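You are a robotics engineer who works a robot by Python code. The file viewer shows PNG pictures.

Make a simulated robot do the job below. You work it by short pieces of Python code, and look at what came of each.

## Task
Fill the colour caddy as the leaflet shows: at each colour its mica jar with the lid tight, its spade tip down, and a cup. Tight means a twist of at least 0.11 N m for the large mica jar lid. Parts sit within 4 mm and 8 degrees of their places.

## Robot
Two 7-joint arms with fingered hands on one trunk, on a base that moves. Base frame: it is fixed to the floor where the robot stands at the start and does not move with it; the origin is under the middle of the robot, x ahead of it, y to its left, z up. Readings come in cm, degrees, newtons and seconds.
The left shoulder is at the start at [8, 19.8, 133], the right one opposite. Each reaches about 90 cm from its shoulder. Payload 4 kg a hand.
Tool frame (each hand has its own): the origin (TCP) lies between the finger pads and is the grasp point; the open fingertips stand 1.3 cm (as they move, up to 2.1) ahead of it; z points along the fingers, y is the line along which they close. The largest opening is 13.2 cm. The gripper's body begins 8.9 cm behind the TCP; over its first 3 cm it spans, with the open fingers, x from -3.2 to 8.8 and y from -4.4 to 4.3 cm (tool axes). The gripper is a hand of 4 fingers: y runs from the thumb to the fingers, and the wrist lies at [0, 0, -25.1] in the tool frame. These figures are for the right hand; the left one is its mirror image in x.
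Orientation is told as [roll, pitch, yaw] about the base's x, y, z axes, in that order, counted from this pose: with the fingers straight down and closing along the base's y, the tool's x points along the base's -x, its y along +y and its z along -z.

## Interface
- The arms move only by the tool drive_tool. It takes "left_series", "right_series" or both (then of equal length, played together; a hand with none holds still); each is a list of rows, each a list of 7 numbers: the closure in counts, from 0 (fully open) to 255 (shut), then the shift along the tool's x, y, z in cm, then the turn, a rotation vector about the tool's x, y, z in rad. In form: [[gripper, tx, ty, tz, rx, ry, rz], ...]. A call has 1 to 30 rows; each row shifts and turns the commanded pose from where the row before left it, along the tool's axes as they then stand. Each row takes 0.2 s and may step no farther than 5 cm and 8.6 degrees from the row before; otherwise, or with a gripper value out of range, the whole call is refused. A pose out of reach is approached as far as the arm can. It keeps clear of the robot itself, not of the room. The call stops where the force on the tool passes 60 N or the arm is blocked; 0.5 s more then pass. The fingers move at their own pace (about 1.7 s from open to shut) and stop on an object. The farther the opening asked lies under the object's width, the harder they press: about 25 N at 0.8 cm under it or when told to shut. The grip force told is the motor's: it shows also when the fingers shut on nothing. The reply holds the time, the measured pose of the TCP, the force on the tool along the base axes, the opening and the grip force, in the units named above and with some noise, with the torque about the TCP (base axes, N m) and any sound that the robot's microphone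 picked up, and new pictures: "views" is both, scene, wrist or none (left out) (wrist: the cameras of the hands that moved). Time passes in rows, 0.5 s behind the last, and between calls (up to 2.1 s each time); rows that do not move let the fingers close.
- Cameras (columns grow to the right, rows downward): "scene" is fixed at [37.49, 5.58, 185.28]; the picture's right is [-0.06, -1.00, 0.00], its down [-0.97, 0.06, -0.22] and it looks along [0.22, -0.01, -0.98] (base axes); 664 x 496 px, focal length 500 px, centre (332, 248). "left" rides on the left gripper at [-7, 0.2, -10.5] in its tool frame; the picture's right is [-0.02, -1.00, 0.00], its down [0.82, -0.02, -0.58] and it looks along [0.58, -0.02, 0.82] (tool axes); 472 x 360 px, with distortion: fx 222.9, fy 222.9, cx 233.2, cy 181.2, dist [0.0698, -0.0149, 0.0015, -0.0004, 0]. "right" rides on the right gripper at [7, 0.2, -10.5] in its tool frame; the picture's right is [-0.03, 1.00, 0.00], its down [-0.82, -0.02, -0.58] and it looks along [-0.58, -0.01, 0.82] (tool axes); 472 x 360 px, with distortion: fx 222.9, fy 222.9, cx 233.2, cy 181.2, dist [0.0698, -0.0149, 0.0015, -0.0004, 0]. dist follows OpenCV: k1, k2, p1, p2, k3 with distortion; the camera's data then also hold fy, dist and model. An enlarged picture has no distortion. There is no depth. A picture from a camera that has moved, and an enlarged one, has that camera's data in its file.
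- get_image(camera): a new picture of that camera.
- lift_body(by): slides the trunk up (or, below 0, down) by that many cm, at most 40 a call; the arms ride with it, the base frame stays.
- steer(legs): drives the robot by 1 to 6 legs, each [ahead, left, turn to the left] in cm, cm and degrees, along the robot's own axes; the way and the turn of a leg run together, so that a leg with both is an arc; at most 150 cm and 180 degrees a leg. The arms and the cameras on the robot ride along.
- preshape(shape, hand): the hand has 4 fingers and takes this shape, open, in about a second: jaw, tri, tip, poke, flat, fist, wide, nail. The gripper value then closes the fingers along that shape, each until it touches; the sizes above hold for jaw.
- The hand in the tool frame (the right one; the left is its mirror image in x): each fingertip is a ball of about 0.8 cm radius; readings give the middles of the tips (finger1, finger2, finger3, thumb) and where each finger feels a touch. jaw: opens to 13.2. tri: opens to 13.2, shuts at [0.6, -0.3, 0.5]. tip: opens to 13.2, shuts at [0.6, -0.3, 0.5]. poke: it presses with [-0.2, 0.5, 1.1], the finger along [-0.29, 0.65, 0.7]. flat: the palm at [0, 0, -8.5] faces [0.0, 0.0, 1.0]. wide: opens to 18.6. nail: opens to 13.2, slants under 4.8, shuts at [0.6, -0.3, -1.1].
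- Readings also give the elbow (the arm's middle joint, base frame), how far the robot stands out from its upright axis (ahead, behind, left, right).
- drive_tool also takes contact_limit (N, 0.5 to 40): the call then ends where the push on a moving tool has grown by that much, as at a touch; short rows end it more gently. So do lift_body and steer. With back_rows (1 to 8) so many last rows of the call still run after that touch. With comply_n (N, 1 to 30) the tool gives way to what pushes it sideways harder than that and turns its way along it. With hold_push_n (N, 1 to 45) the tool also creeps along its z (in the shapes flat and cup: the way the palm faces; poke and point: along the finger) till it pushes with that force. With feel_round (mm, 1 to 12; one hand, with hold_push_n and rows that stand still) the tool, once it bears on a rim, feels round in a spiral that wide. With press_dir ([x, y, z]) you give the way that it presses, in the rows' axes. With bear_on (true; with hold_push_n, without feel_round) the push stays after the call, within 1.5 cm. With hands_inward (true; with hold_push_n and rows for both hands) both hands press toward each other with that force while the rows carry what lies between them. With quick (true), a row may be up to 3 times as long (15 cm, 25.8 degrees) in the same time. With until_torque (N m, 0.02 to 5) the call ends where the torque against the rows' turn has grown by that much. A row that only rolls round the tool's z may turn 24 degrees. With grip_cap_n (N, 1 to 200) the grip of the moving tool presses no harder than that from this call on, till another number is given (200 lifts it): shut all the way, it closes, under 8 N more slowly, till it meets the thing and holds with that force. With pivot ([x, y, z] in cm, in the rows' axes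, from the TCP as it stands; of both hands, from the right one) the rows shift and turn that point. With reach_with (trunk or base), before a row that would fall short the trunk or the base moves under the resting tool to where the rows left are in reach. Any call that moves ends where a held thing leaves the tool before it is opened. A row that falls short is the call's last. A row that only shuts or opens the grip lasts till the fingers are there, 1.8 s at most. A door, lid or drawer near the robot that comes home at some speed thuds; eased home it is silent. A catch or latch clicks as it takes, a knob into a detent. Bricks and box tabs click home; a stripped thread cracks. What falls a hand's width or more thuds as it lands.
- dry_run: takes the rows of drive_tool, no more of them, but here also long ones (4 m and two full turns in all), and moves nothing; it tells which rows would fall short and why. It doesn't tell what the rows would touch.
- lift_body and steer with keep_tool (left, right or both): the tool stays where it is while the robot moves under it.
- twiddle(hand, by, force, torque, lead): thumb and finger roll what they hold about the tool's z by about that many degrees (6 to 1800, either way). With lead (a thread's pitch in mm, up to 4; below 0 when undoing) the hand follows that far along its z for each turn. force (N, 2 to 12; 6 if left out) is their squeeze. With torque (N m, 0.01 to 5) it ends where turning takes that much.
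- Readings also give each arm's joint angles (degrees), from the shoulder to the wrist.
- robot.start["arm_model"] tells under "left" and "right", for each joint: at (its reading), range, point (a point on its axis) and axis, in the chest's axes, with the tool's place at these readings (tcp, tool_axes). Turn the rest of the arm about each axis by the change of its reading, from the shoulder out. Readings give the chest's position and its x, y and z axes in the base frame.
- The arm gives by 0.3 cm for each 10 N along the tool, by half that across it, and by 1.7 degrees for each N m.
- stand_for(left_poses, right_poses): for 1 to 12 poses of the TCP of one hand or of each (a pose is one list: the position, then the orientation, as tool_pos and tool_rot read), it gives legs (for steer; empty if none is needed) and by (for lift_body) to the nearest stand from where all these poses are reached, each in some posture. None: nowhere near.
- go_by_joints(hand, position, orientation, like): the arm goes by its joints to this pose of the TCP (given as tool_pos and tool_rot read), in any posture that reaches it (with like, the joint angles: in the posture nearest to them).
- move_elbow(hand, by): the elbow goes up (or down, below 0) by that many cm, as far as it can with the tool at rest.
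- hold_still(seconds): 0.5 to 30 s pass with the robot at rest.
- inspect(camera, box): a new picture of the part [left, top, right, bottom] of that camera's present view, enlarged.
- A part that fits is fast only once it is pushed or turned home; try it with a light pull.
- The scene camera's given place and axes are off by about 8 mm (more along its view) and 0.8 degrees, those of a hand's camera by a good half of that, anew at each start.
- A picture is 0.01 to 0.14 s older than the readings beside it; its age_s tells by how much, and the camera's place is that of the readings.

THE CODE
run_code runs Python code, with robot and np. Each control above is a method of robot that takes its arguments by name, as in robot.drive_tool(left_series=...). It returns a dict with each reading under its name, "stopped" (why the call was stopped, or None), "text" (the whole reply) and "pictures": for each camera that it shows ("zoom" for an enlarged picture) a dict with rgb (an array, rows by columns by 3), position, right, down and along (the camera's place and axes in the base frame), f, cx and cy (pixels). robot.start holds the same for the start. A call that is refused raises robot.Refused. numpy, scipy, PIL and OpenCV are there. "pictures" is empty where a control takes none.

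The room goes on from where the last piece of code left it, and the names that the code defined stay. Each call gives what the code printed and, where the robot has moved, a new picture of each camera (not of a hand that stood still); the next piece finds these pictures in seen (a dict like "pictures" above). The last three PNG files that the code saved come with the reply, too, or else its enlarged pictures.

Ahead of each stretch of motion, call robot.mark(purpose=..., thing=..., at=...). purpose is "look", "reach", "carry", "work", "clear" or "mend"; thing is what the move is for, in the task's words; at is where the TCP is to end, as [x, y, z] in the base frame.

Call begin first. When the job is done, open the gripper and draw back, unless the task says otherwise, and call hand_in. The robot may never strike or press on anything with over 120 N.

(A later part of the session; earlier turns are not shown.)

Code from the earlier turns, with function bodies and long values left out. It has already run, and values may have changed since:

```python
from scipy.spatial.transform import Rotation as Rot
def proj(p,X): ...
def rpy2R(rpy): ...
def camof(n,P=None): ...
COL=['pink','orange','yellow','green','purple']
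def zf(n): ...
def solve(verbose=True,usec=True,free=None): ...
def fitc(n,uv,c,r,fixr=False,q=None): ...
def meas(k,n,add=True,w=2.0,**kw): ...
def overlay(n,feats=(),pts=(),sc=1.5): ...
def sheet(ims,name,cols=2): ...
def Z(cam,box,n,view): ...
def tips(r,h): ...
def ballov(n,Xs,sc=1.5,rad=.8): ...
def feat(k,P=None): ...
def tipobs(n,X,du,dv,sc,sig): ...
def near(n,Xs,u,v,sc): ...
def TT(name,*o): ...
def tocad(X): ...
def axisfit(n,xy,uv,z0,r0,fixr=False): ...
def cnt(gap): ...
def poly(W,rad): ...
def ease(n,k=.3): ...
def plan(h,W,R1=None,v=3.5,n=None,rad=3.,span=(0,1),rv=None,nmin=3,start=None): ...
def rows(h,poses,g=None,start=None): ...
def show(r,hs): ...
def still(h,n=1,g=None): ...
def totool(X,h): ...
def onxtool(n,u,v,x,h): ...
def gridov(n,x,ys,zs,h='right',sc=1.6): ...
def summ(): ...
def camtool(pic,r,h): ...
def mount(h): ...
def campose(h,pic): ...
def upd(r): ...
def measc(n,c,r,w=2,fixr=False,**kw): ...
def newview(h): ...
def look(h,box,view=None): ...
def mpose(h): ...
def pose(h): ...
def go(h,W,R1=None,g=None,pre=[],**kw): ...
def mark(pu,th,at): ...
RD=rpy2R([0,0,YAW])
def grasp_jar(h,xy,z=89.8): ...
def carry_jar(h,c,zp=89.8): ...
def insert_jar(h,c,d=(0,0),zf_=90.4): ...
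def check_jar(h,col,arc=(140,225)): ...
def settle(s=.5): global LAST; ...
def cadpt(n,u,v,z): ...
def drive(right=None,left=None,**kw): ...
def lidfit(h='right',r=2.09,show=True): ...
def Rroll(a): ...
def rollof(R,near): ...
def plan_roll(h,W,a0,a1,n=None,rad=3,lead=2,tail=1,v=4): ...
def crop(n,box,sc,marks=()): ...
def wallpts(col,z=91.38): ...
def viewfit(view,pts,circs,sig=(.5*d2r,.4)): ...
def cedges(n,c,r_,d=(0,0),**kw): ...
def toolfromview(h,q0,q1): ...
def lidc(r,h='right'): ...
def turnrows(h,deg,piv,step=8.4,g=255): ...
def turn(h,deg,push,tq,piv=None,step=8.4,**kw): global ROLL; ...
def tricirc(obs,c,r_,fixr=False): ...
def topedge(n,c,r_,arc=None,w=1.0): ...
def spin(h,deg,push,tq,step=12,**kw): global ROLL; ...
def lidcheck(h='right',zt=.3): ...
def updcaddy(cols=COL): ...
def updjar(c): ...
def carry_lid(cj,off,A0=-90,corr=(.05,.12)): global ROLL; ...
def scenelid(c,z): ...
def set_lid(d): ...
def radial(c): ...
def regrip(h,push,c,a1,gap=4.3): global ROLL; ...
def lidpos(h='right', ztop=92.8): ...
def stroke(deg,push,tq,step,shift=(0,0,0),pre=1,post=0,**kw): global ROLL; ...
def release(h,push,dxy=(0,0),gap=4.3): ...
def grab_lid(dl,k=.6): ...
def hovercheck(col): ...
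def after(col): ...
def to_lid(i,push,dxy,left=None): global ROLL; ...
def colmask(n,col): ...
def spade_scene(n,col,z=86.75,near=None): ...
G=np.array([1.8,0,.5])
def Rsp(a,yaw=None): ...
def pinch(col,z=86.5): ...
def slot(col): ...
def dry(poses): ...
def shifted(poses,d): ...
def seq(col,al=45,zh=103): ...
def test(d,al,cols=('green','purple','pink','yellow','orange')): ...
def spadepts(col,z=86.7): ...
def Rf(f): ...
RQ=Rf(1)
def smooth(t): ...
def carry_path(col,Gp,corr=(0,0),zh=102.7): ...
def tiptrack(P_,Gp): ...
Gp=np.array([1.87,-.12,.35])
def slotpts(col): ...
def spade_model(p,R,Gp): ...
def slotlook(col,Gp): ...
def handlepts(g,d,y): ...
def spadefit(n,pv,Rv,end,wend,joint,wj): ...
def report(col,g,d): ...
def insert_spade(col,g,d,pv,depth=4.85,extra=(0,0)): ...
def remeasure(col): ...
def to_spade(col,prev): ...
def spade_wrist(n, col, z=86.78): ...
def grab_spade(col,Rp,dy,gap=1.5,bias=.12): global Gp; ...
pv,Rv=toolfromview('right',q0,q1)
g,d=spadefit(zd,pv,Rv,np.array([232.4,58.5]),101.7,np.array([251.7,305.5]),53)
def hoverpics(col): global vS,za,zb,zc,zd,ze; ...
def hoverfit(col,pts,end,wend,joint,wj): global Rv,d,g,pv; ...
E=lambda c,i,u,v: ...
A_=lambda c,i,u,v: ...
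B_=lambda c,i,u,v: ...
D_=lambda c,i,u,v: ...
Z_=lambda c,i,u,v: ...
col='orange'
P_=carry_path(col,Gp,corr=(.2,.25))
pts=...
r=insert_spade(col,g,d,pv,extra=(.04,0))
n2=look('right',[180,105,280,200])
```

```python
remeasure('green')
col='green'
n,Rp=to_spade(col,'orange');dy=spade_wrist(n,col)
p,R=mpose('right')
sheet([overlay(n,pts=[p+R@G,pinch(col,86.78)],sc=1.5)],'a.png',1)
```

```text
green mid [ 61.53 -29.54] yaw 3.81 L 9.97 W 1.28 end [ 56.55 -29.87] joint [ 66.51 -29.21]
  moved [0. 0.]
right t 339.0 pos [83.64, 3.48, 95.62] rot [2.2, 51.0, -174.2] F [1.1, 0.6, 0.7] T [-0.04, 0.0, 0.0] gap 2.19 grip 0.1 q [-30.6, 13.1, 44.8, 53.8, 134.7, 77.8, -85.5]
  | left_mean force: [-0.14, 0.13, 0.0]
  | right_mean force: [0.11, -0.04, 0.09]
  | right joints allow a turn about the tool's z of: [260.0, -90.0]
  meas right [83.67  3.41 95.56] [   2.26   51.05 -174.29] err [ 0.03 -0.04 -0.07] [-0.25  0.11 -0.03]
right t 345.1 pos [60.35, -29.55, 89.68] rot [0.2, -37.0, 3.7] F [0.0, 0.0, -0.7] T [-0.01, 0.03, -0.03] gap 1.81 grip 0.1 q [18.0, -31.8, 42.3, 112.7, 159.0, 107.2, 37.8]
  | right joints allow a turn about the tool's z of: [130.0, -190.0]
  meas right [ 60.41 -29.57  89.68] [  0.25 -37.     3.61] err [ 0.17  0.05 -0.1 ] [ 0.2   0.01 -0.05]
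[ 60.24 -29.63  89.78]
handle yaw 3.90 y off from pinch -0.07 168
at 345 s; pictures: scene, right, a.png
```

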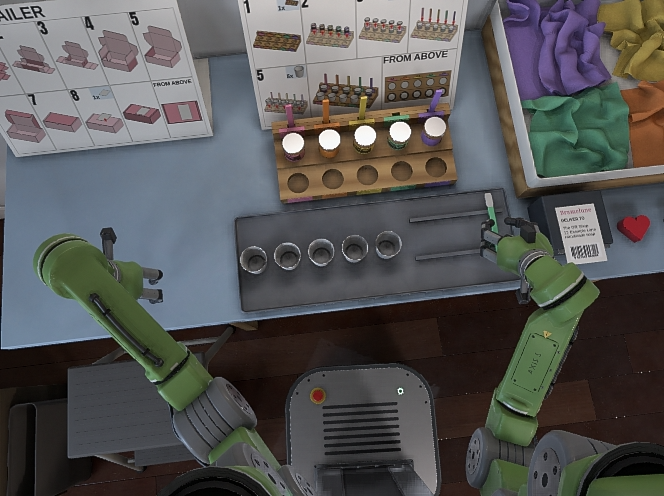

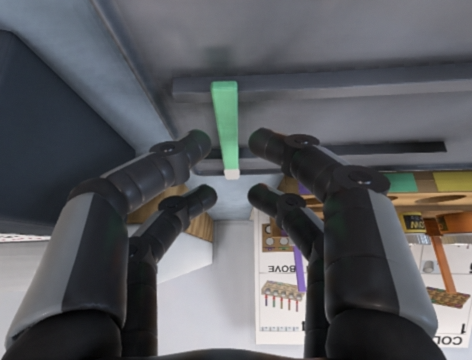

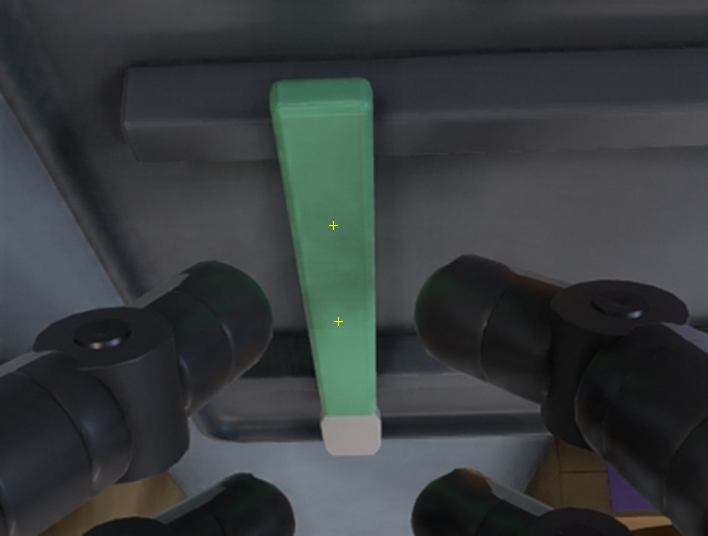

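```python
n=grab_spade(col,Rp,dy,gap=1.75,bias=.02)
sheet([overlay(n,sc=1.5)],'a.png',1)
P_=carry_path(col,Gp,corr=(.15,.25));tt=tiptrack(P_,Gp)
for (p,R),t in list(zip(P_,tt))[8:]: print(np.round(p,1),np.round(t,1))
print(slot('yellow'),slot('green'),slot('purple'))
```

```text
right t 346.3 pos [60.12, -29.65, 88.01] rot [0.2, -36.9, 3.6] F [-1.3, 0.2, -0.4] T [0.01, -0.01, -0.04] gap 1.66 grip 0.1 q [18.4, -32.1, 39.9, 112.5, 161.1, 103.4, 38.6]
  | right joints allow a turn about the tool's z of: [130.0, -210.0]
  meas right [ 60.08 -29.79  88.01] [  0.21 -37.02   3.67] err [-0.16 -0.13 -0.06] [ 0.17 -0.01 -0.02]
right t 347.2 pos [60.13, -29.66, 88.01] rot [0.2, -36.9, 3.6] F [1.1, 0.1, 0.6] T [-0.01, 0.04, 0.02] gap 0.21 grip 7.9 q [18.4, -32.1, 39.9, 112.5, 161.0, 103.4, 38.6]
  | left_mean force: [-0.12, 0.08, -0.32]
  | right_mean force: [-0.1, -0.16, 0.51]
  | right_touch: [[1.78, 0.7, 0.6], -, -, [1.74, -0.51, 0.6]]
  | right joints allow a turn about the tool's z of: [130.0, -210.0]
  meas right [ 60.09 -29.79  88.02] [  0.16 -37.02   3.68] err [-0.15 -0.14 -0.05] [ 0.13 -0.01 -0.03]
[[ 1.78  1.39  0.56]
 [-1.81  0.67  0.59]
 [-1.77 -0.73  0.67]
 [ 1.79 -1.2   0.63]]
[ 61.9 -26.8  96.7] [ 69.4 -21.6  94.6]
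[ 62.9 -25.8  97.7] [ 69.8 -20.1  95.3]
[ 64.  -24.7  98.8] [ 70.4 -18.6  95.9]
[ 65.3 -23.6  99.7] [ 71.  -17.1  96.4]
[ 66.7 -22.4 100.6] [ 71.8 -15.7  96.7]
[ 68.2 -21.2 101.4] [ 72.7 -14.4  96.9]
[ 69.7 -20.  102. ] [ 73.6 -13.3  97. ]
[ 71.3 -18.8 102.6] [ 74.7 -12.3  96.9]
[ 73.  -17.6 103. ] [ 75.8 -11.4  96.7]
[ 74.6 -16.5 103.3] [ 76.9 -10.7  96.4]
[ 76.1 -15.5 103.4] [ 78.1 -10.2  96. ]
[ 77.7 -14.5 103.3] [79.3 -9.9 95.4]
[ 79.1 -13.6 103.1] [80.5 -9.7 94.8]
[ 80.4 -12.9 103. ] [81.7 -9.8 94.3]
[ 81.6 -12.3 102.9] [ 82.8 -10.   94. ]
[ 82.6 -11.8 102.8] [ 83.9 -10.4  93.7]
[ 83.5 -11.5 102.7] [ 84.8 -11.   93.6]
[ 84.1 -11.2 102.5] [ 85.5 -11.2  93.3]
[ 84.4 -11.  102.1] [ 85.8 -11.   92.9]
[ 84.4 -11.  101.6] [ 85.8 -11.   92.5]
[ 84.4 -11.  101.4] [ 85.8 -11.   92.2]
[85.46 -3.55 91.38] [ 85.96 -10.72  91.38] [ 86.45 -17.9   91.38]
at 347 s; pictures: scene, right, a.png
```

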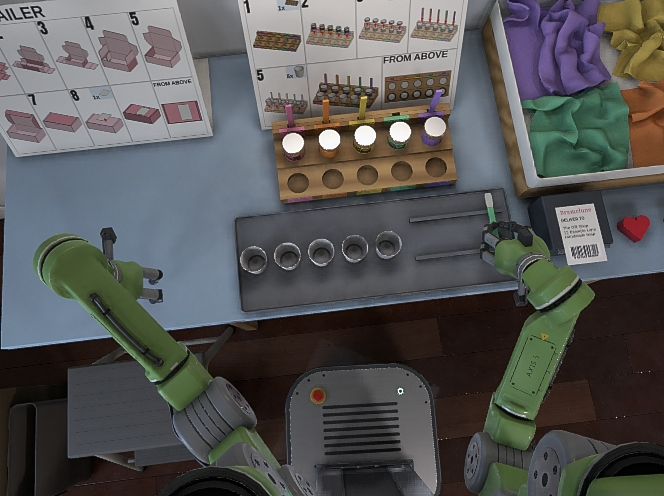

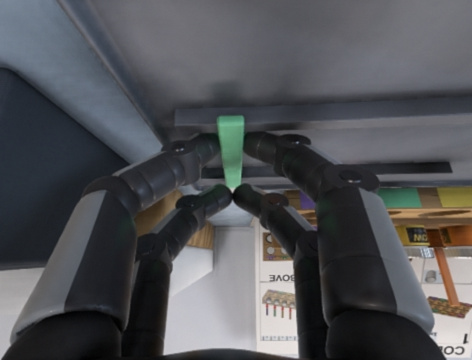

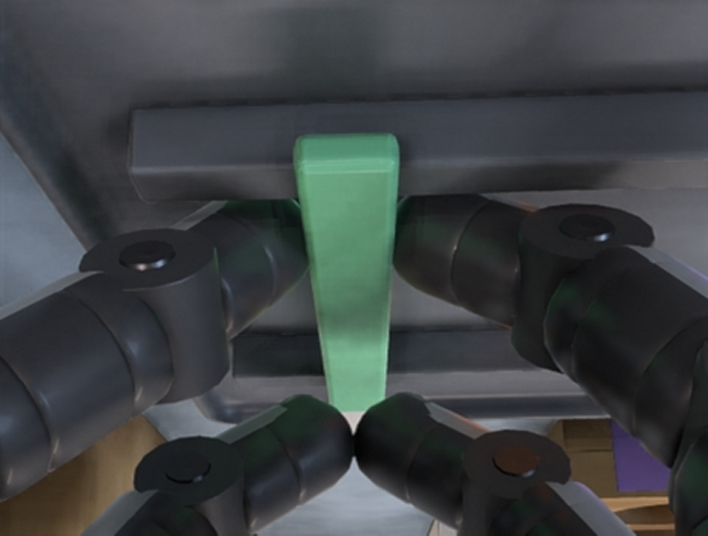

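```python
mark('carry',col+' spade',np.r_[slot(col)[:2],96.8]-RQ@Gp)
r=drive(rows('right',P_));print(r['right_fingertips'],r['stopped'])
hoverpics(col)
```

```text
right t 353.3 pos [84.37, -10.95, 101.54] rot [0.0, 52.9, -175.9] F [0.0, 0.4, -0.5] T [-0.01, 0.01, 0.0] gap 0.13 grip 10.2 q [-13.7, 2.9, 52.7, 67.8, 147.6, 84.2, -105.8]
  | right_touch: [[1.83, 0.7, 0.57], -, -, [1.8, -0.44, 0.52]]
  | right joints allow a turn about the tool's z of: [280.0, -70.0]
  meas right [ 84.24 -11.03 101.48] [  -0.01   52.94 -176.01] err [-0.16 -0.06  0.07] [0.   0.06 0.04]
[[1.76, 1.34, 0.63], [-1.78, 0.54, 0.38], [-1.83, -0.57, 0.46], [1.78, -0.92, 0.59]] None
at 353 s; pictures: scene, right, a.png, b.png, c.png
```

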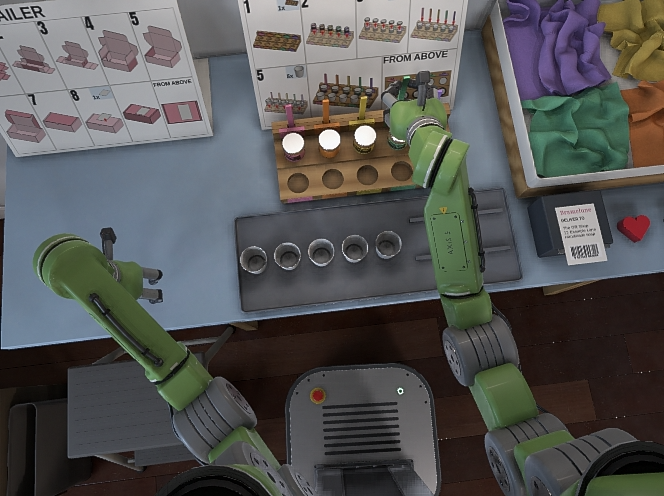

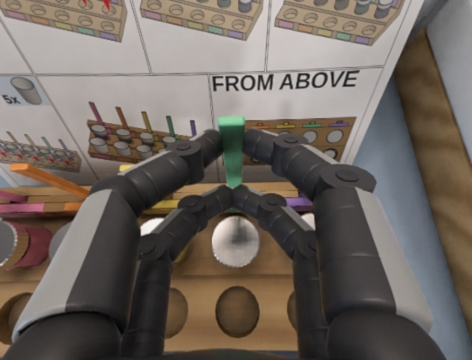

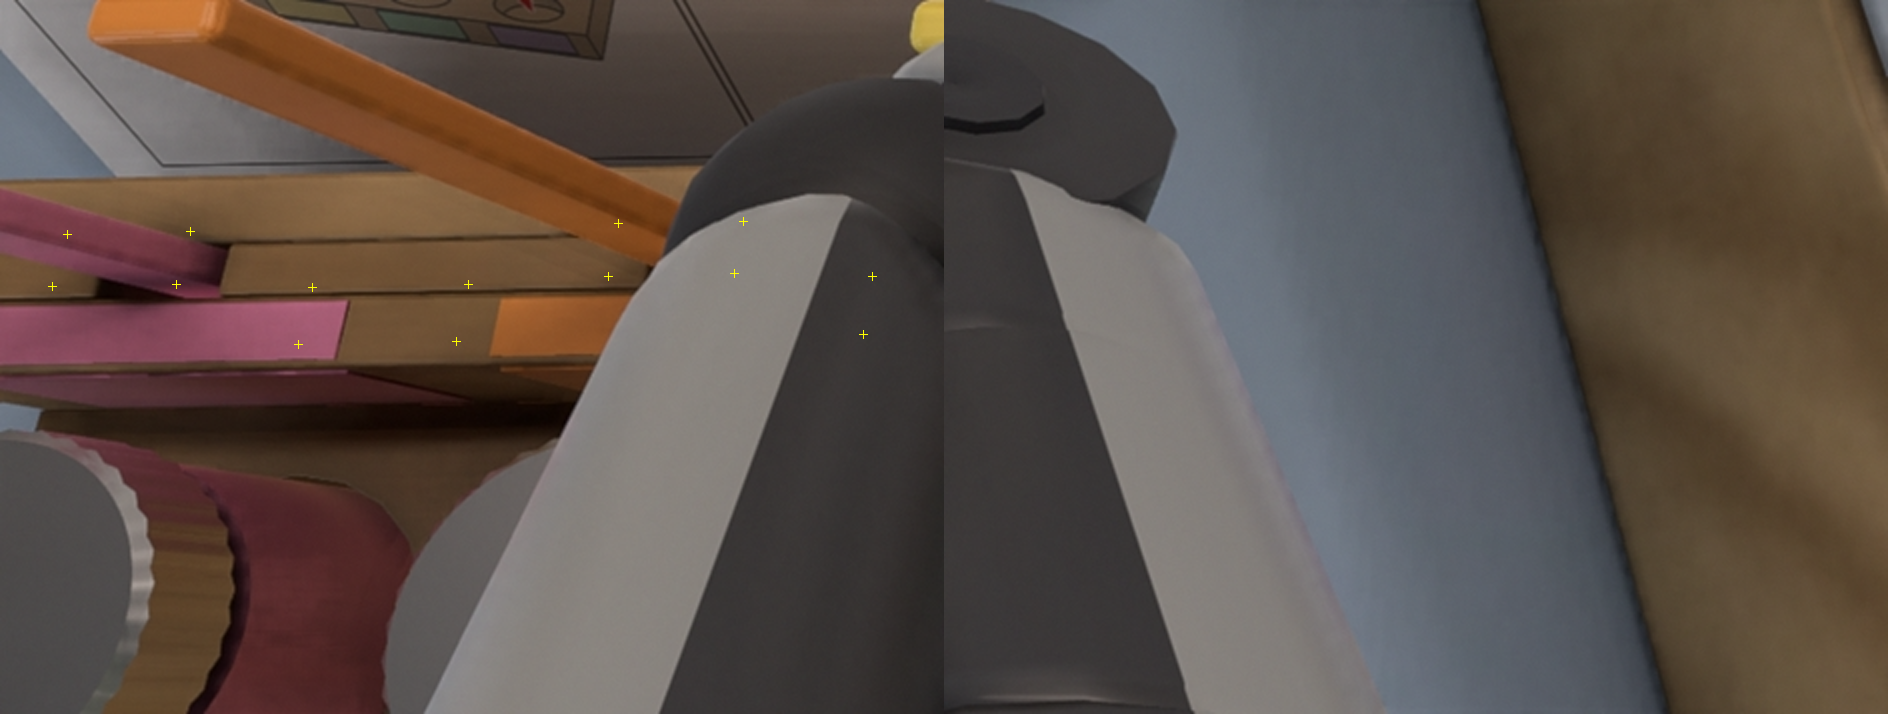

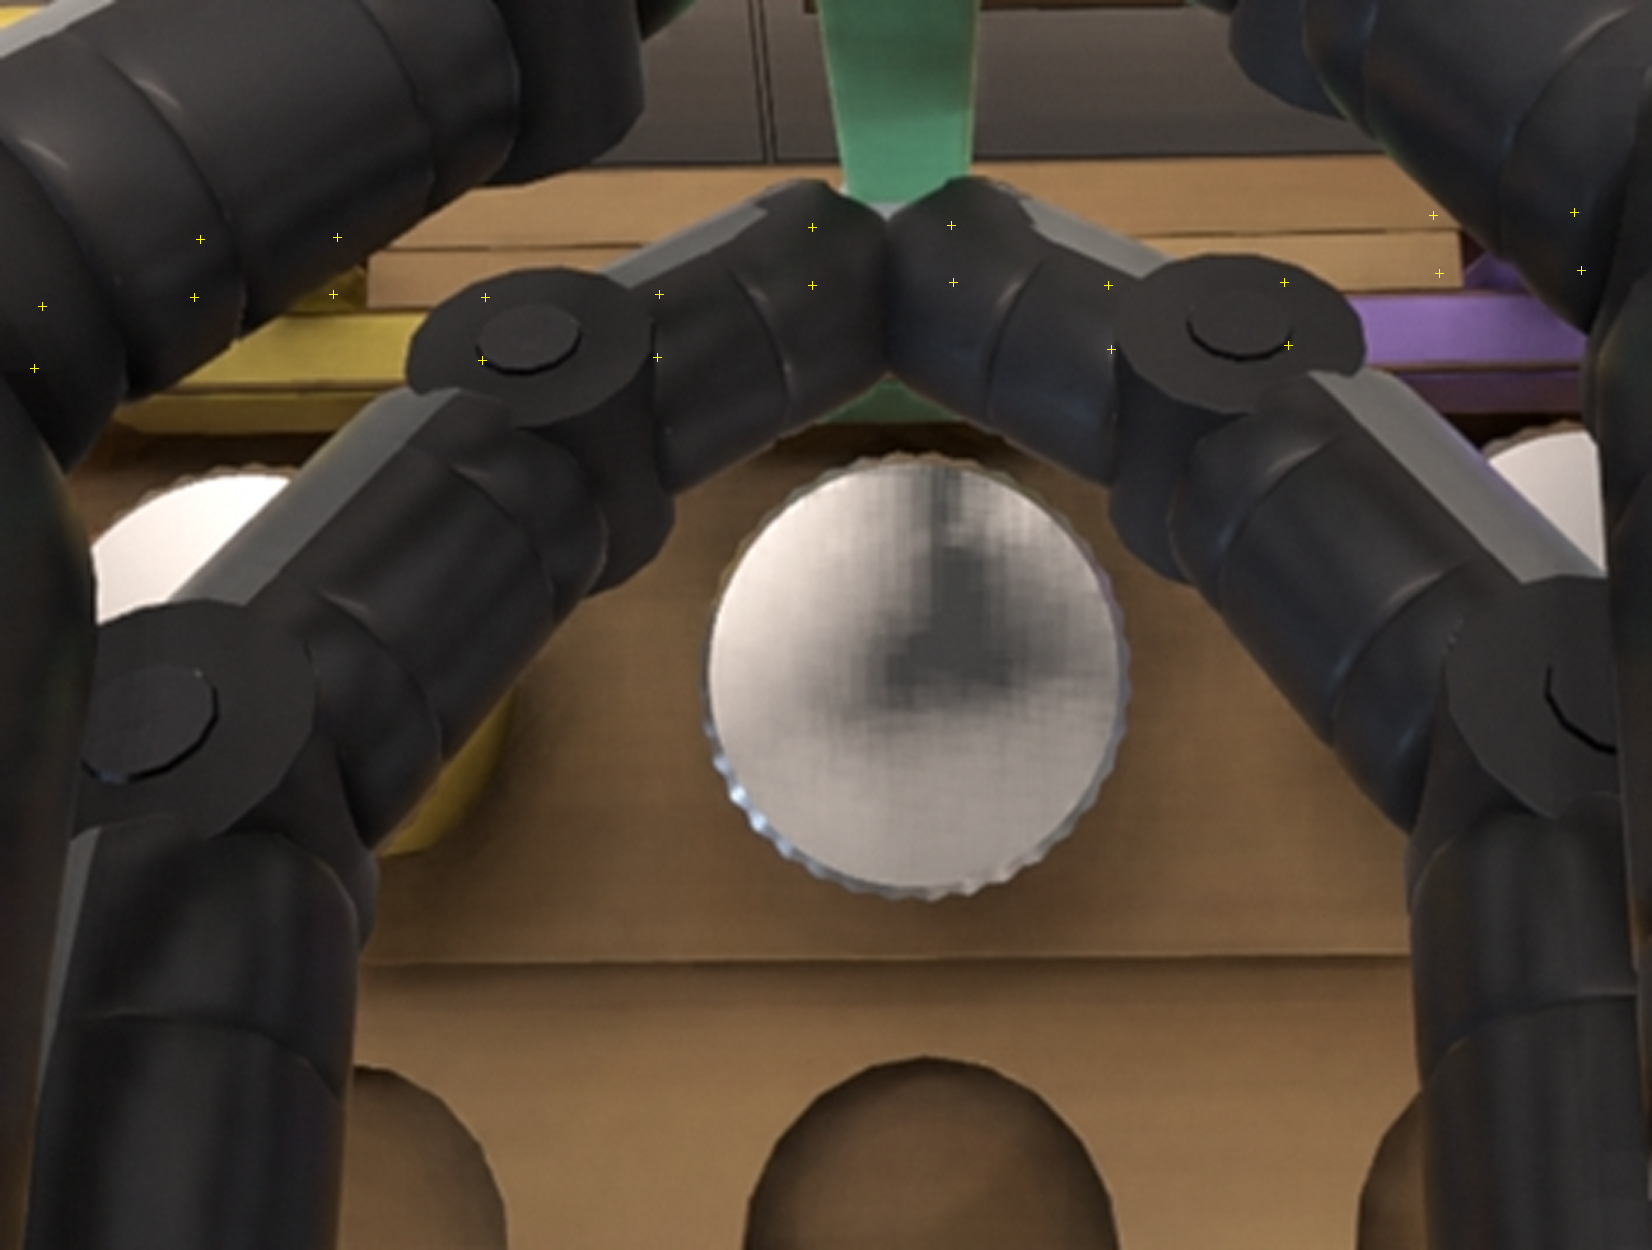

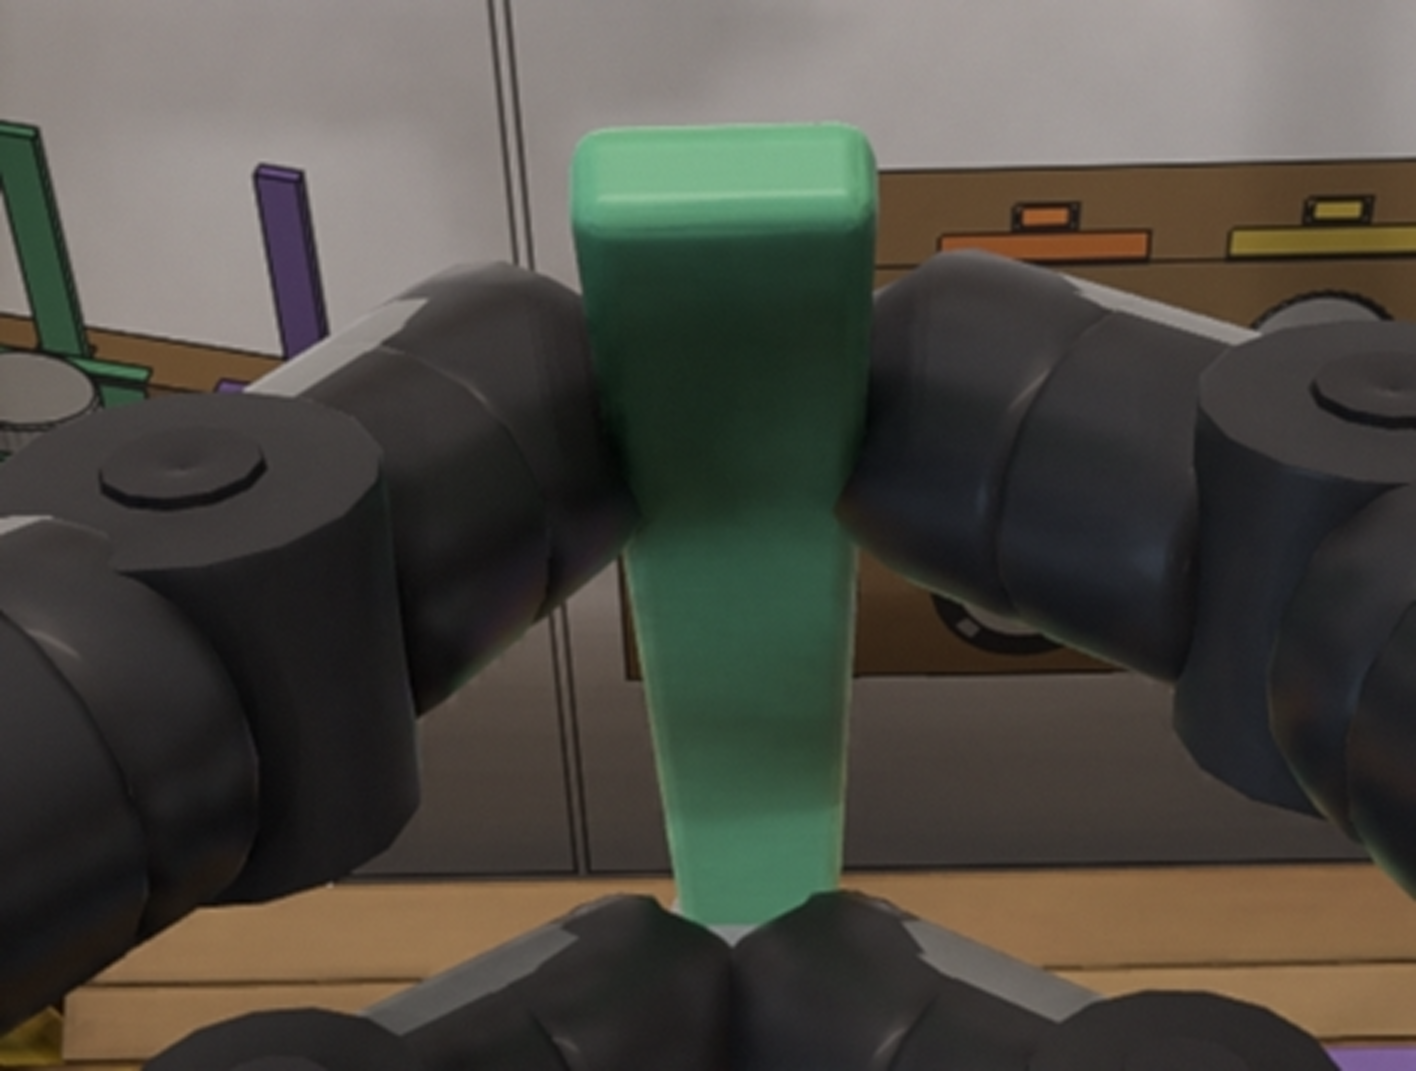

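```python
pts=[A_('pink',1,333,359),A_('pink',3,348,301),A_('orange',0,490,355),A_('orange',2,500,298),A_('pink',5,220,297),A_('pink',7,231,245),A_('pink',4,96,299),
B_('yellow',5,366,309),B_('yellow',7,369,252),B_('purple',4,1464,288),B_('purple',6,1459,231)]
hoverfit(col,pts,(725,177),307,(759,924),160)
```

```text
view [ 0.09 -0.25  0.02] [-0.22 -0.14 -0.12] cost 3.950611798871667
72
view [ 0.3  -0.35  0.  ] [-0.17 -0.07 -0.09] cost 4.806638552976782
[ 84.33 -10.78 101.62] [0.08 0.25 0.13]
[[1.4, -0.7], [0.9, -0.3], [0.8, -0.1], [2.0, -0.2], [-2.1, 0.3], [-0.7, 0.3], [-1.5, 0.5], [-0.9, 0.2], [-0.5, 0.2], [0.5, 0.4], [0.2, 0.1]]
spade in hand [-0.21  0.13  0.11] [1.32 0.4 ] res [-0.08 -0.08 -0.03  0.01  1.48 -0.09]
tip - slot [ 0.02 -0.03  0.87] joint - slot [-0.06 -0.07  3.89] lean (a,b) deg [1.57 0.74]
at 353 s; pictures: none, as the robot has not moved
```

```python
mark('carry',col+' spade',mpose('right')[0]-[0,0,5.7])
r=insert_spade(col,g,d,pv,extra=(.03,0))
n2=look('right',[180,105,280,200])
sheet([overlay(n2,sc=2)],'a.png',1)
```

```text
right t 356.5 pos [84.66, -10.75, 95.85] rot [1.0, 51.5, -175.2] F [-0.2, -0.6, -0.2] T [-0.03, 0.03, -0.02] gap 0.13 grip 9.6 q [-14.0, 2.0, 49.0, 64.7, 149.5, 76.5, -102.0]
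  | right_touch: [[1.8, 0.76, 0.59], -, -, [1.8, -0.5, 0.59]]
  | right joints allow a turn about the tool's z of: [270.0, -70.0]
  meas right [ 84.61 -10.79  95.71] [   1.02   51.38 -175.15] err [ 0.01  0.03 -0.04] [0.1  0.03 0.07]
went down 5.722113807471942 of 5.722640215816426 [[1.76, 1.34, 0.63], [-1.78, 0.54, 0.38], [-1.83, -0.57, 0.46], [1.78, -0.92, 0.59]]
at 357 s; pictures: scene, right, a.png
```

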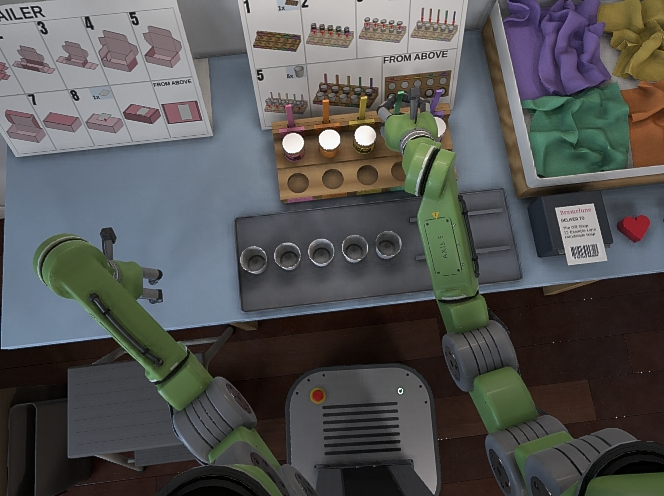

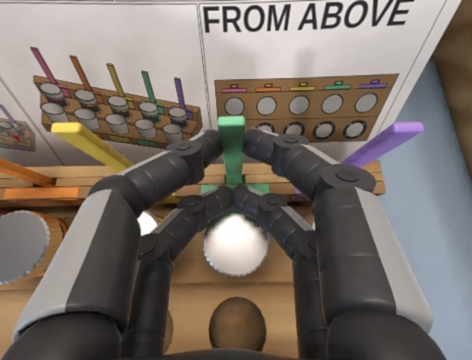

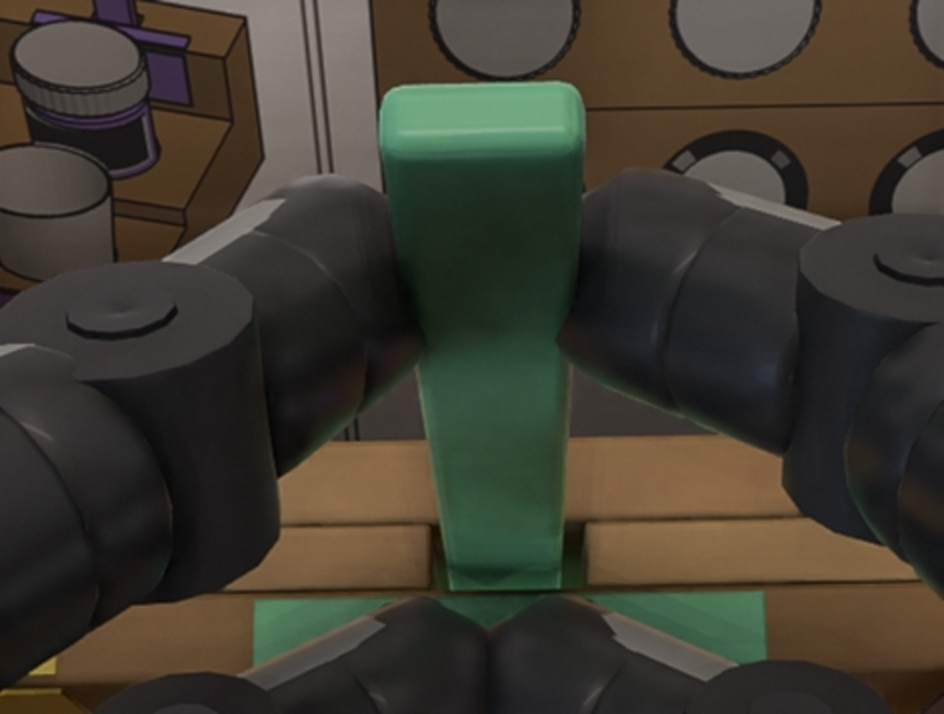

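```python
ims=[]
for i in range(5):
    c,r_=feat('cup_%d'%i);u,v=proj(camof('s0'),c)[0];n=look('scene',[u-28,v-21,u+28,v+21]);meas('cup_%d'%i,n,add=False,ridge=True);print(c,r_);ims.append(overlay(n,feats=['cup_%d'%i],sc=.9))
sheet(ims,'a.png',3)
for c in COL: print(c,feat('hf_'+c))
```

```text
cup_0 z251 d [ 0.02 -0.01] r 2.47 n 68 72 rms 0.12
[57.29 19.15 90.23] 2.48961850839049
cup_1 z252 d [-0.    0.01] r 2.48 n 70 72 rms 0.13
[57.73 12.55 90.23] 2.48961850839049
cup_2 z253 d [-0.01 -0.02] r 2.47 n 72 72 rms 0.12
[58.18  5.99 90.23] 2.48961850839049
cup_3 z254 d [-0.   -0.01] r 2.48 n 71 72 rms 0.12
[58.62 -0.59 90.23] 2.48961850839049
cup_4 z255 d [-0.  0.] r 2.48 n 72 72 rms 0.11
[59.06 -7.18 90.23] 2.48961850839049
pink (array([73.46, 10.05, 87.68]), np.float64(2.2336687805165334))
orange (array([73.95,  2.87, 87.68]), np.float64(2.2336687805165334))
yellow (array([74.45, -4.31, 87.68]), np.float64(2.2336687805165334))
green (array([ 74.95, -11.48,  87.68]), np.float64(2.2336687805165334))
purple (array([ 75.44, -18.66,  87.68]), np.float64(2.2336687805165334))
at 357 s; pictures: a.png
```

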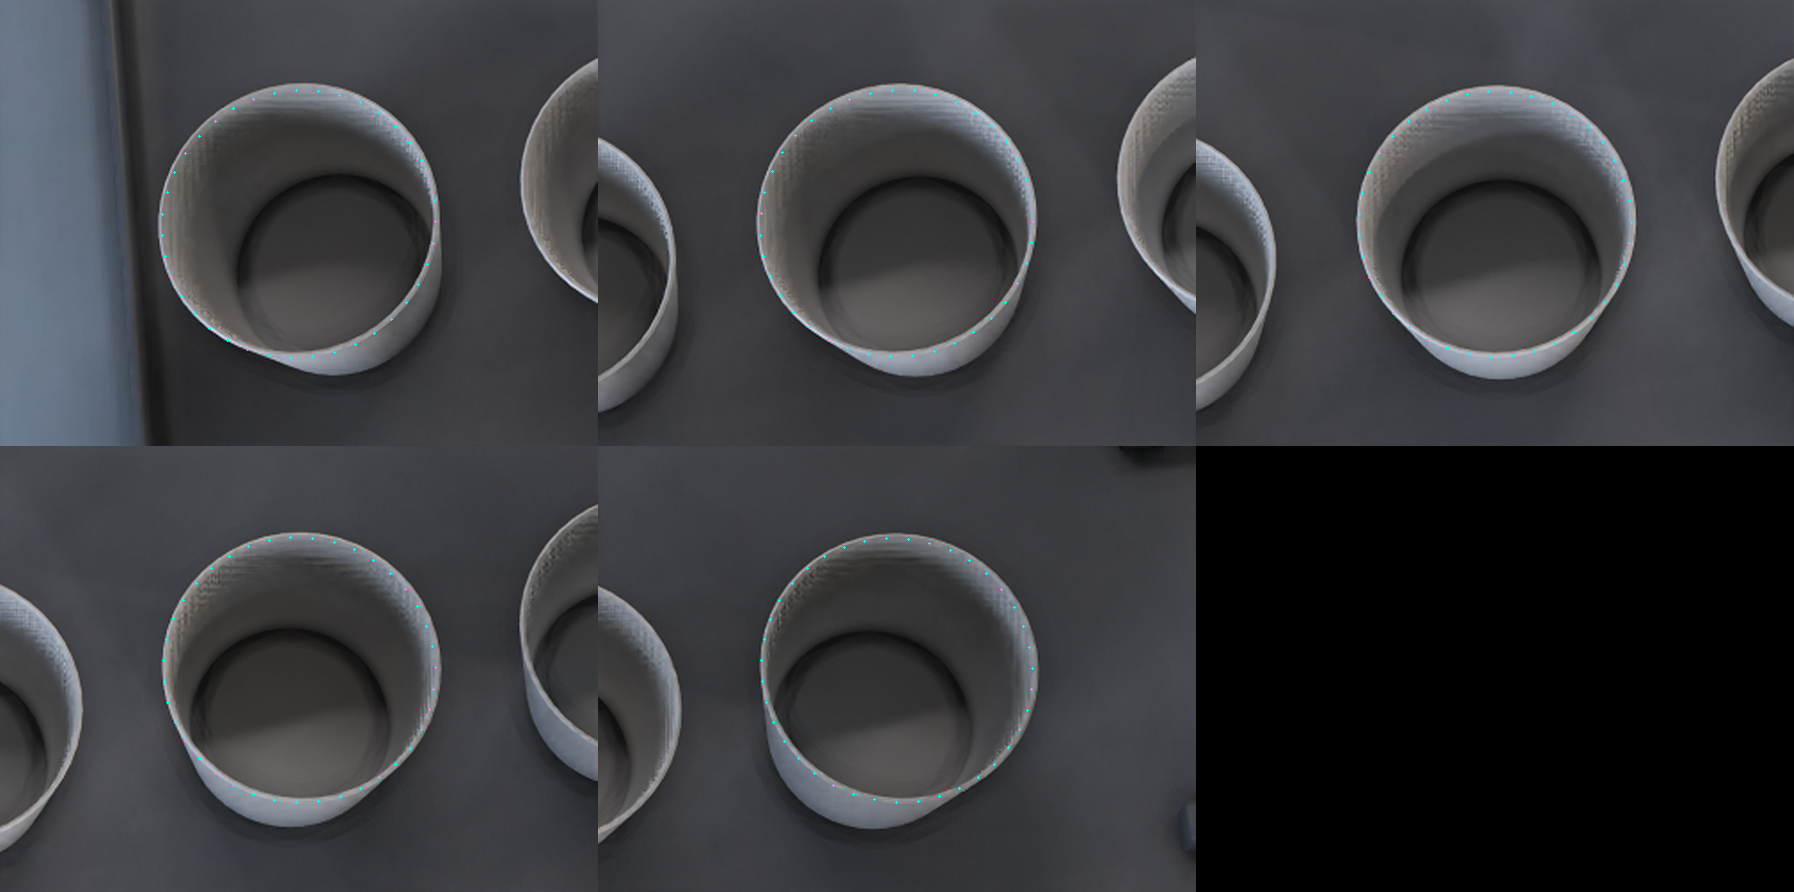

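```python
RD2=rpy2R([0,0,183.9])
def long_rows(poses): return rows('right',poses,cnt(4.3))
p,R=pose('right');b=p-R[:,2]*4.5+[0,0,.3]
seq=[(b,R)]
for i,c in zip([4,3,2,1,0],COL[::-1]):
    cc=feat('cup_%d'%i)[0];hh=feat('hf_'+c)[0]
    seq+=[(np.r_[cc[:2],97],RD2),(np.r_[cc[:2],90],RD2),(np.r_[cc[:2],97],RD2),(np.r_[hh[:2],97],RD2),(np.r_[hh[:2],90.8],RD2)]
d=robot.dry_run(right_series=long_rows(seq));print(d['text'])
print({k:v for k,v in d.items() if k not in('text','pictures')})
print([ (j['at'],j['range']) for j in (robot.start['arm_model']['right']['joints'] if 'joints' in robot.start['arm_model']['right'] else [])])
print(robot.start['arm_model']['right'].keys())
```

```text
right hand would fall short: row 2, 4 (row 2: joint 3, 6 at its end (1 is at the shoulder); short by 0.8 cm and 2.0 degrees; another posture of the arm reaches the last pose; with reach_with the robot looks for a place from which the rows are in reach)
right fingertips at the last pose, as now bent (base frame): [[75.4, 8.9, 90.3], [71.7, 9.4, 90.5], [71.6, 10.5, 90.5], [75.2, 11.2, 90.3]]
{'stopped': None, 'right hand would fall short': 'row 2, 4 (row 2: joint 3, 6 at its end (1 is at the shoulder); short by 0.8 cm and 2.0 degrees; another posture of the arm reaches the last pose; with reach_with the robot looks for a place from which the rows are in reach)', 'right fingertips at the last pose, as now bent (base frame)': [[75.4, 8.9, 90.3], [71.7, 9.4, 90.5], [71.6, 10.5, 90.5], [75.2, 11.2, 90.3]]}
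[]
dict_keys(['at', 'range', 'point', 'axis', 'slides', 'tcp', 'tool_axes'])
at 357 s; pictures: scene
```

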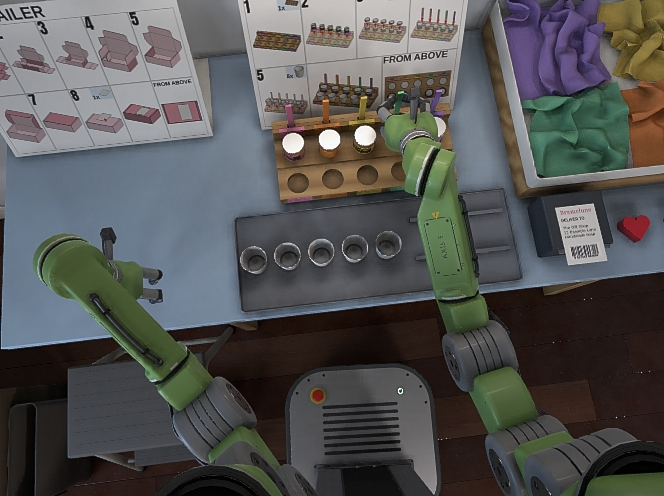

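```python
print(robot.start['arm_model']['right']['range'])
def tocup_path(p,R,t,N=25):
    b=p-R[:,2]*4.5+[0,0,.3]
    pts,s_=poly([p,b,np.r_[b[:2]*.45+t[:2]*.55,97.5],t+[0,0,2.5],t],[2,6,2.5])
    R0=R;P_=[]
    # tilt down while rolling back
    z0=R[:,2];tilt=Rot.from_rotvec(np.cross(z0,[0,0,-1])/np.linalg.norm(np.cross(z0,[0,0,-1]))*np.arccos(-z0[2]))
    Rd=tilt.as_matrix()@R;a=np.arctan2((Rd.T@RD)[1,0],(Rd.T@RD)[0,0])%(2*np.pi)
    w=np.ones(N-3);w[0]=w[-1]=.5;F=np.r_[0,0,np.cumsum(w)/w.sum(),1]
    for e,f in zip(ease(N,.12),F):
        Rr=Rot.from_rotvec(tilt.as_rotvec()*f).as_matrix()@R@Rot.from_rotvec([0,0,a*f]).as_matrix()
        P_.append((np.array([np.interp(e*s_[-1],s_,pts[:,k]) for k in range(3)]),Rr))
    return P_
t=np.r_[feat('cup_0')[0][:2],92.6]
P_=tocup_path(p,R,t,27)
rr=rows('right',P_,cnt(4.4));print(np.degrees(np.linalg.norm(np.array(rr)[:,4:],axis=1)).max(),np.linalg.norm(np.array(rr)[:,1:4],axis=1).max())
print(robot.dry_run(right_series=rr)['text'])
seq=[P_[k] for k in(2,14,26)]
for i,c in zip(range(5),COL):
    cc=feat('cup_%d'%i)[0];hh=feat('hf_'+c)[0]
    seq+=[(np.r_[cc[:2],90],RD),(np.r_[cc[:2],94],RD),(np.r_[hh[:2],94],RD),(np.r_[hh[:2],90.8],RD),(np.r_[hh[:2],94],RD)]
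print(robot.dry_run(right_series=long_rows(seq))['text'])
for p_,R_ in P_: print(np.round(p_,1),np.round(p_+R_@[8.8,0,-8.9],1))
```

```text
[[-107.0, 107.0], [-66.0, 124.0], [-26.0, 95.0], [2.0, 147.0], [-164.0, 164.0], [-164.0, 164.0], [-172.0, 172.0]]
8.161808454521607 1.8069119625830794
every row is in reach
right fingertips at the last pose, as now bent (base frame): [[55.4, 20.4, 92.1], [59.1, 19.9, 92.3], [59.1, 18.8, 92.3], [55.6, 18.1, 92.1]]
every row is in reach
right fingertips at the last pose, as now bent (base frame): [[73.6, -17.5, 93.5], [77.2, -17.9, 93.7], [77.3, -19.0, 93.7], [73.8, -19.8, 93.5]]
[ 84.3 -10.8  96. ] [ 82.8 -10.8 108.5]
[ 83.4 -10.9  96.8] [ 81.9 -10.8 109.3]
[ 82.1 -10.9  97.9] [ 80.9 -11.5 110.4]
[ 80.6 -10.3  98.7] [ 79.9 -12.  111.1]
[79.4 -8.9 98.7] [ 79.  -11.8 110.9]
[78.3 -7.5 98.6] [ 78.1 -11.5 110.4]
[77.2 -6.1 98.5] [ 77.1 -11.1 109.9]
[76.1 -4.7 98.3] [ 75.9 -10.6 109.4]
[75.  -3.3 98.2] [ 74.5 -10.1 108.7]
[73.8 -1.8 98.1] [ 73.1  -9.4 108.1]
[72.7 -0.4 98. ] [ 71.5  -8.5 107.4]
[71.6  1.  97.9] [ 69.8  -7.6 106.8]
[70.5  2.4 97.7] [ 68.   -6.5 106.2]
[69.4  3.8 97.6] [ 66.1  -5.2 105.7]
[68.3  5.2 97.4] [ 64.2  -3.8 105.2]
[67.2  6.6 97.2] [ 62.3  -2.2 104.7]
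[66.  8. 97.] [ 60.4  -0.4 104.3]
[64.9  9.5 96.8] [ 58.5   1.5 104. ]
[63.8 10.9 96.6] [ 56.7   3.5 103.8]
[62.7 12.3 96.3] [ 55.    5.7 103.7]
[61.6 13.7 96.1] [ 53.3   8.  103.6]
[60.5 15.1 95.8] [ 51.8  10.4 103.6]
[59.4 16.5 95.6] [ 50.5  12.9 103.6]
[58.3 17.9 95.2] [ 49.3  15.5 103.6]
[57.5 18.9 94.2] [ 48.6  17.7 102.9]
[57.3 19.1 93. ] [ 48.5  18.6 101.9]
[57.3 19.1 92.6] [ 48.5  18.6 101.5]
at 357 s; pictures: scene
```

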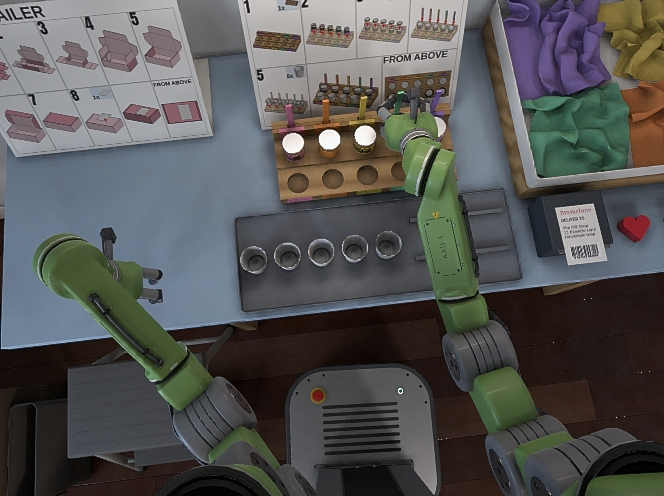

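```python
p,R=pose('right')
mark('clear','green spade',p-R[:,2]*4)
r=drive(still('right',1,cnt(2.3)),gain=.3);p,R=pose('right')
t=np.r_[feat('cup_0')[0][:2],92.4]
mark('reach','cup',np.r_[t[:2],89.85])
P_=tocup_path(p,R,t,27)
r=drive(rows('right',P_,[cnt(2.3)]*8+[cnt(4.75)]*19),gain=.5);print(r['right_fingertips'])
def cuplook(i):
    n=look('right',[140,60,330,230]);p,R=mpose('right')
    c,r_=meas('cup_%d'%i,n,add=False,ridge=True,w=3);print('cup - tcp',(c-p)[:2])
    sheet([overlay(n,['cup_%d'%i,(c,r_)],sc=2)],'a.png',1);return (c-p)[:2]
dc=cuplook(0)
```

```text
right t 358.0 pos [84.64, -10.76, 95.86] rot [1.0, 51.5, -175.2] F [-0.5, -0.5, 0.3] T [-0.01, 0.0, -0.03] gap 2.29 grip 0.0 q [-14.0, 1.9, 49.0, 64.7, 149.5, 76.5, -102.0]
  | left_mean force: [-0.02, -0.25, -0.07]
  | right_mean force: [0.12, -0.06, 0.03]
  | right joints allow a turn about the tool's z of: [270.0, -70.0]
  meas right [ 84.6  -10.8   95.73] [   1.03   51.4  -175.15] err [-0.01  0.02 -0.03] [0.09 0.02 0.07]
right t 364.0 pos [57.2, 19.14, 92.29] rot [0.0, 0.1, 4.0] F [0.4, 0.1, 1.0] T [0.03, 0.01, 0.01] gap 4.7 grip 0.1 q [-49.6, 36.1, 23.3, 57.1, 111.1, 158.3, 66.6]
  | right joints allow a turn about the tool's z of: [110.0, -260.0]
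  meas right [57.07 19.27 92.45] [-0.01  0.12  3.82] err [-0.22  0.12  0.05] [-0.01  0.12  0.04]
[[1.77, 3.2, 0.63], [-1.81, 3.24, 0.66], [-1.81, -3.22, 0.51], [1.88, -3.09, 0.49]]
cup_0 z256 d [0.03 0.06] r 2.52 n 40 67 rms 0.15
cup - tcp [ 0.25 -0.07]
at 364 s; pictures: scene, right, a.png
```

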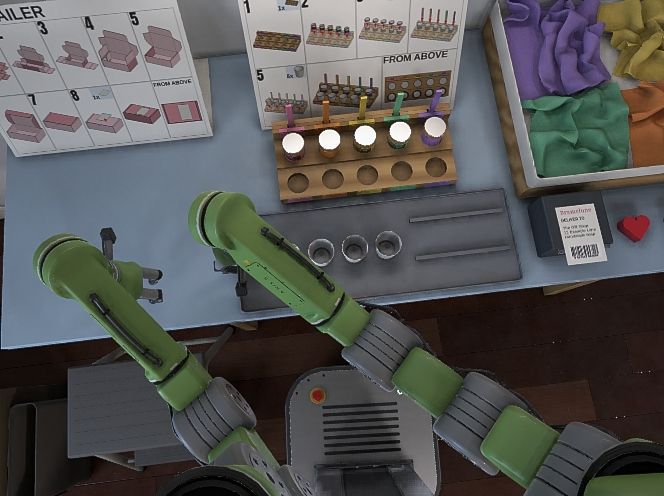

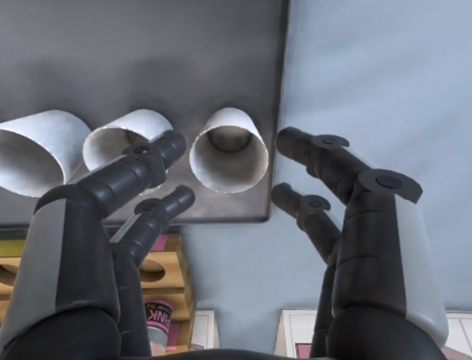

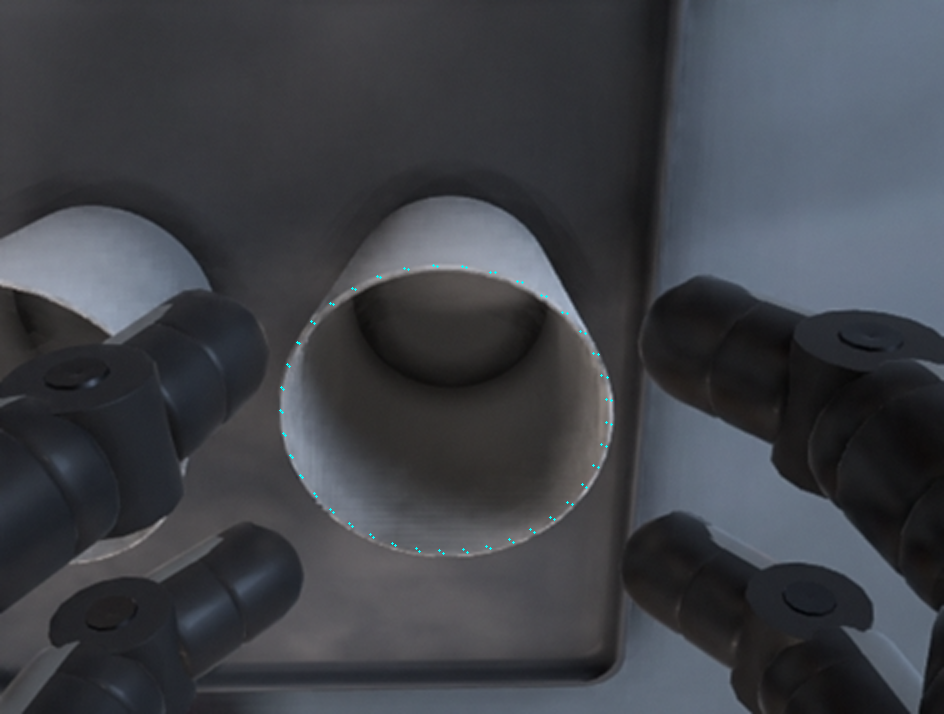

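```python
def grasp_cup(dc,z=89.85):
    p=mpose('right')[0];t=np.r_[p[:2]+dc,z]
    r=go('right',[t+[0,0,1.7],t],RD,cnt(4.75),n=5,rad=.3,contact_limit=3,gain=0)
    assert not r['stopped']
    r=drive(still('right',1,255),grip_cap_n=5,gain=0);print(r['right_fingertips'],lidc(r))
    n=look('right',[140,60,330,230]);p,R=mpose('right')
    c,_=measc(n,np.r_[p[:2],90.23],2.52,ridge=True,w=3);print('rim in tool',(c-p)@R)
    sheet([overlay(n,[(c,2.52)],sc=2)],'a.png',1);return r
r=grasp_cup(dc)
```

```text
right t 365.5 pos [57.4, 19.1, 89.7] rot [-0.1, 0.2, 4.0] F [0.2, -0.3, 0.6] T [0.02, 0.01, -0.01] gap 4.7 grip 0.0 q [-49.2, 37.4, 16.5, 60.1, 117.3, 151.1, 72.5]
  | right joints allow a turn about the tool's z of: [100.0, -260.0]
  meas right [57.38 18.98 89.75] [-0.11  0.2   3.87] err [ 0.05 -0.23 -0.1 ] [-0.12  0.2   0.09]
right t 366.6 pos [57.4, 19.11, 89.71] rot [0.0, 0.1, 4.0] F [0.3, -0.7, -0.3] T [0.0, -0.01, 0.03] gap 2.78 grip 5.0 q [-49.2, 37.4, 16.5, 60.1, 117.3, 151.2, 72.5]
  | left_mean force: [-0.14, 0.24, 0.05]
  | right_mean force: [0.16, 0.12, -0.15]
  | right_touch: [[1.39, 1.79, 0.43], [-1.52, 1.79, 0.54], [-1.48, -1.88, 0.42], [1.55, -1.81, 0.48]]
  | right joints allow a turn about the tool's z of: [100.0, -260.0]
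  meas right [57.37 18.97 89.76] [-0.07  0.2   3.87] err [ 0.04 -0.23 -0.09] [-0.09  0.19  0.09]
[[1.76, 2.22, 0.46], [-1.74, 2.2, 0.52], [-1.8, -2.31, 0.48], [1.95, -2.21, 0.47]] (array([ 0.02, -0.08,  0.3 ]), np.float64(2.8791999109998496))
  measc z257 [57.55 19.03 90.23] r 2.46 n 35 47
rim in tool [-0.19  0.04 -0.47]
at 367 s; pictures: scene, right, a.png
```

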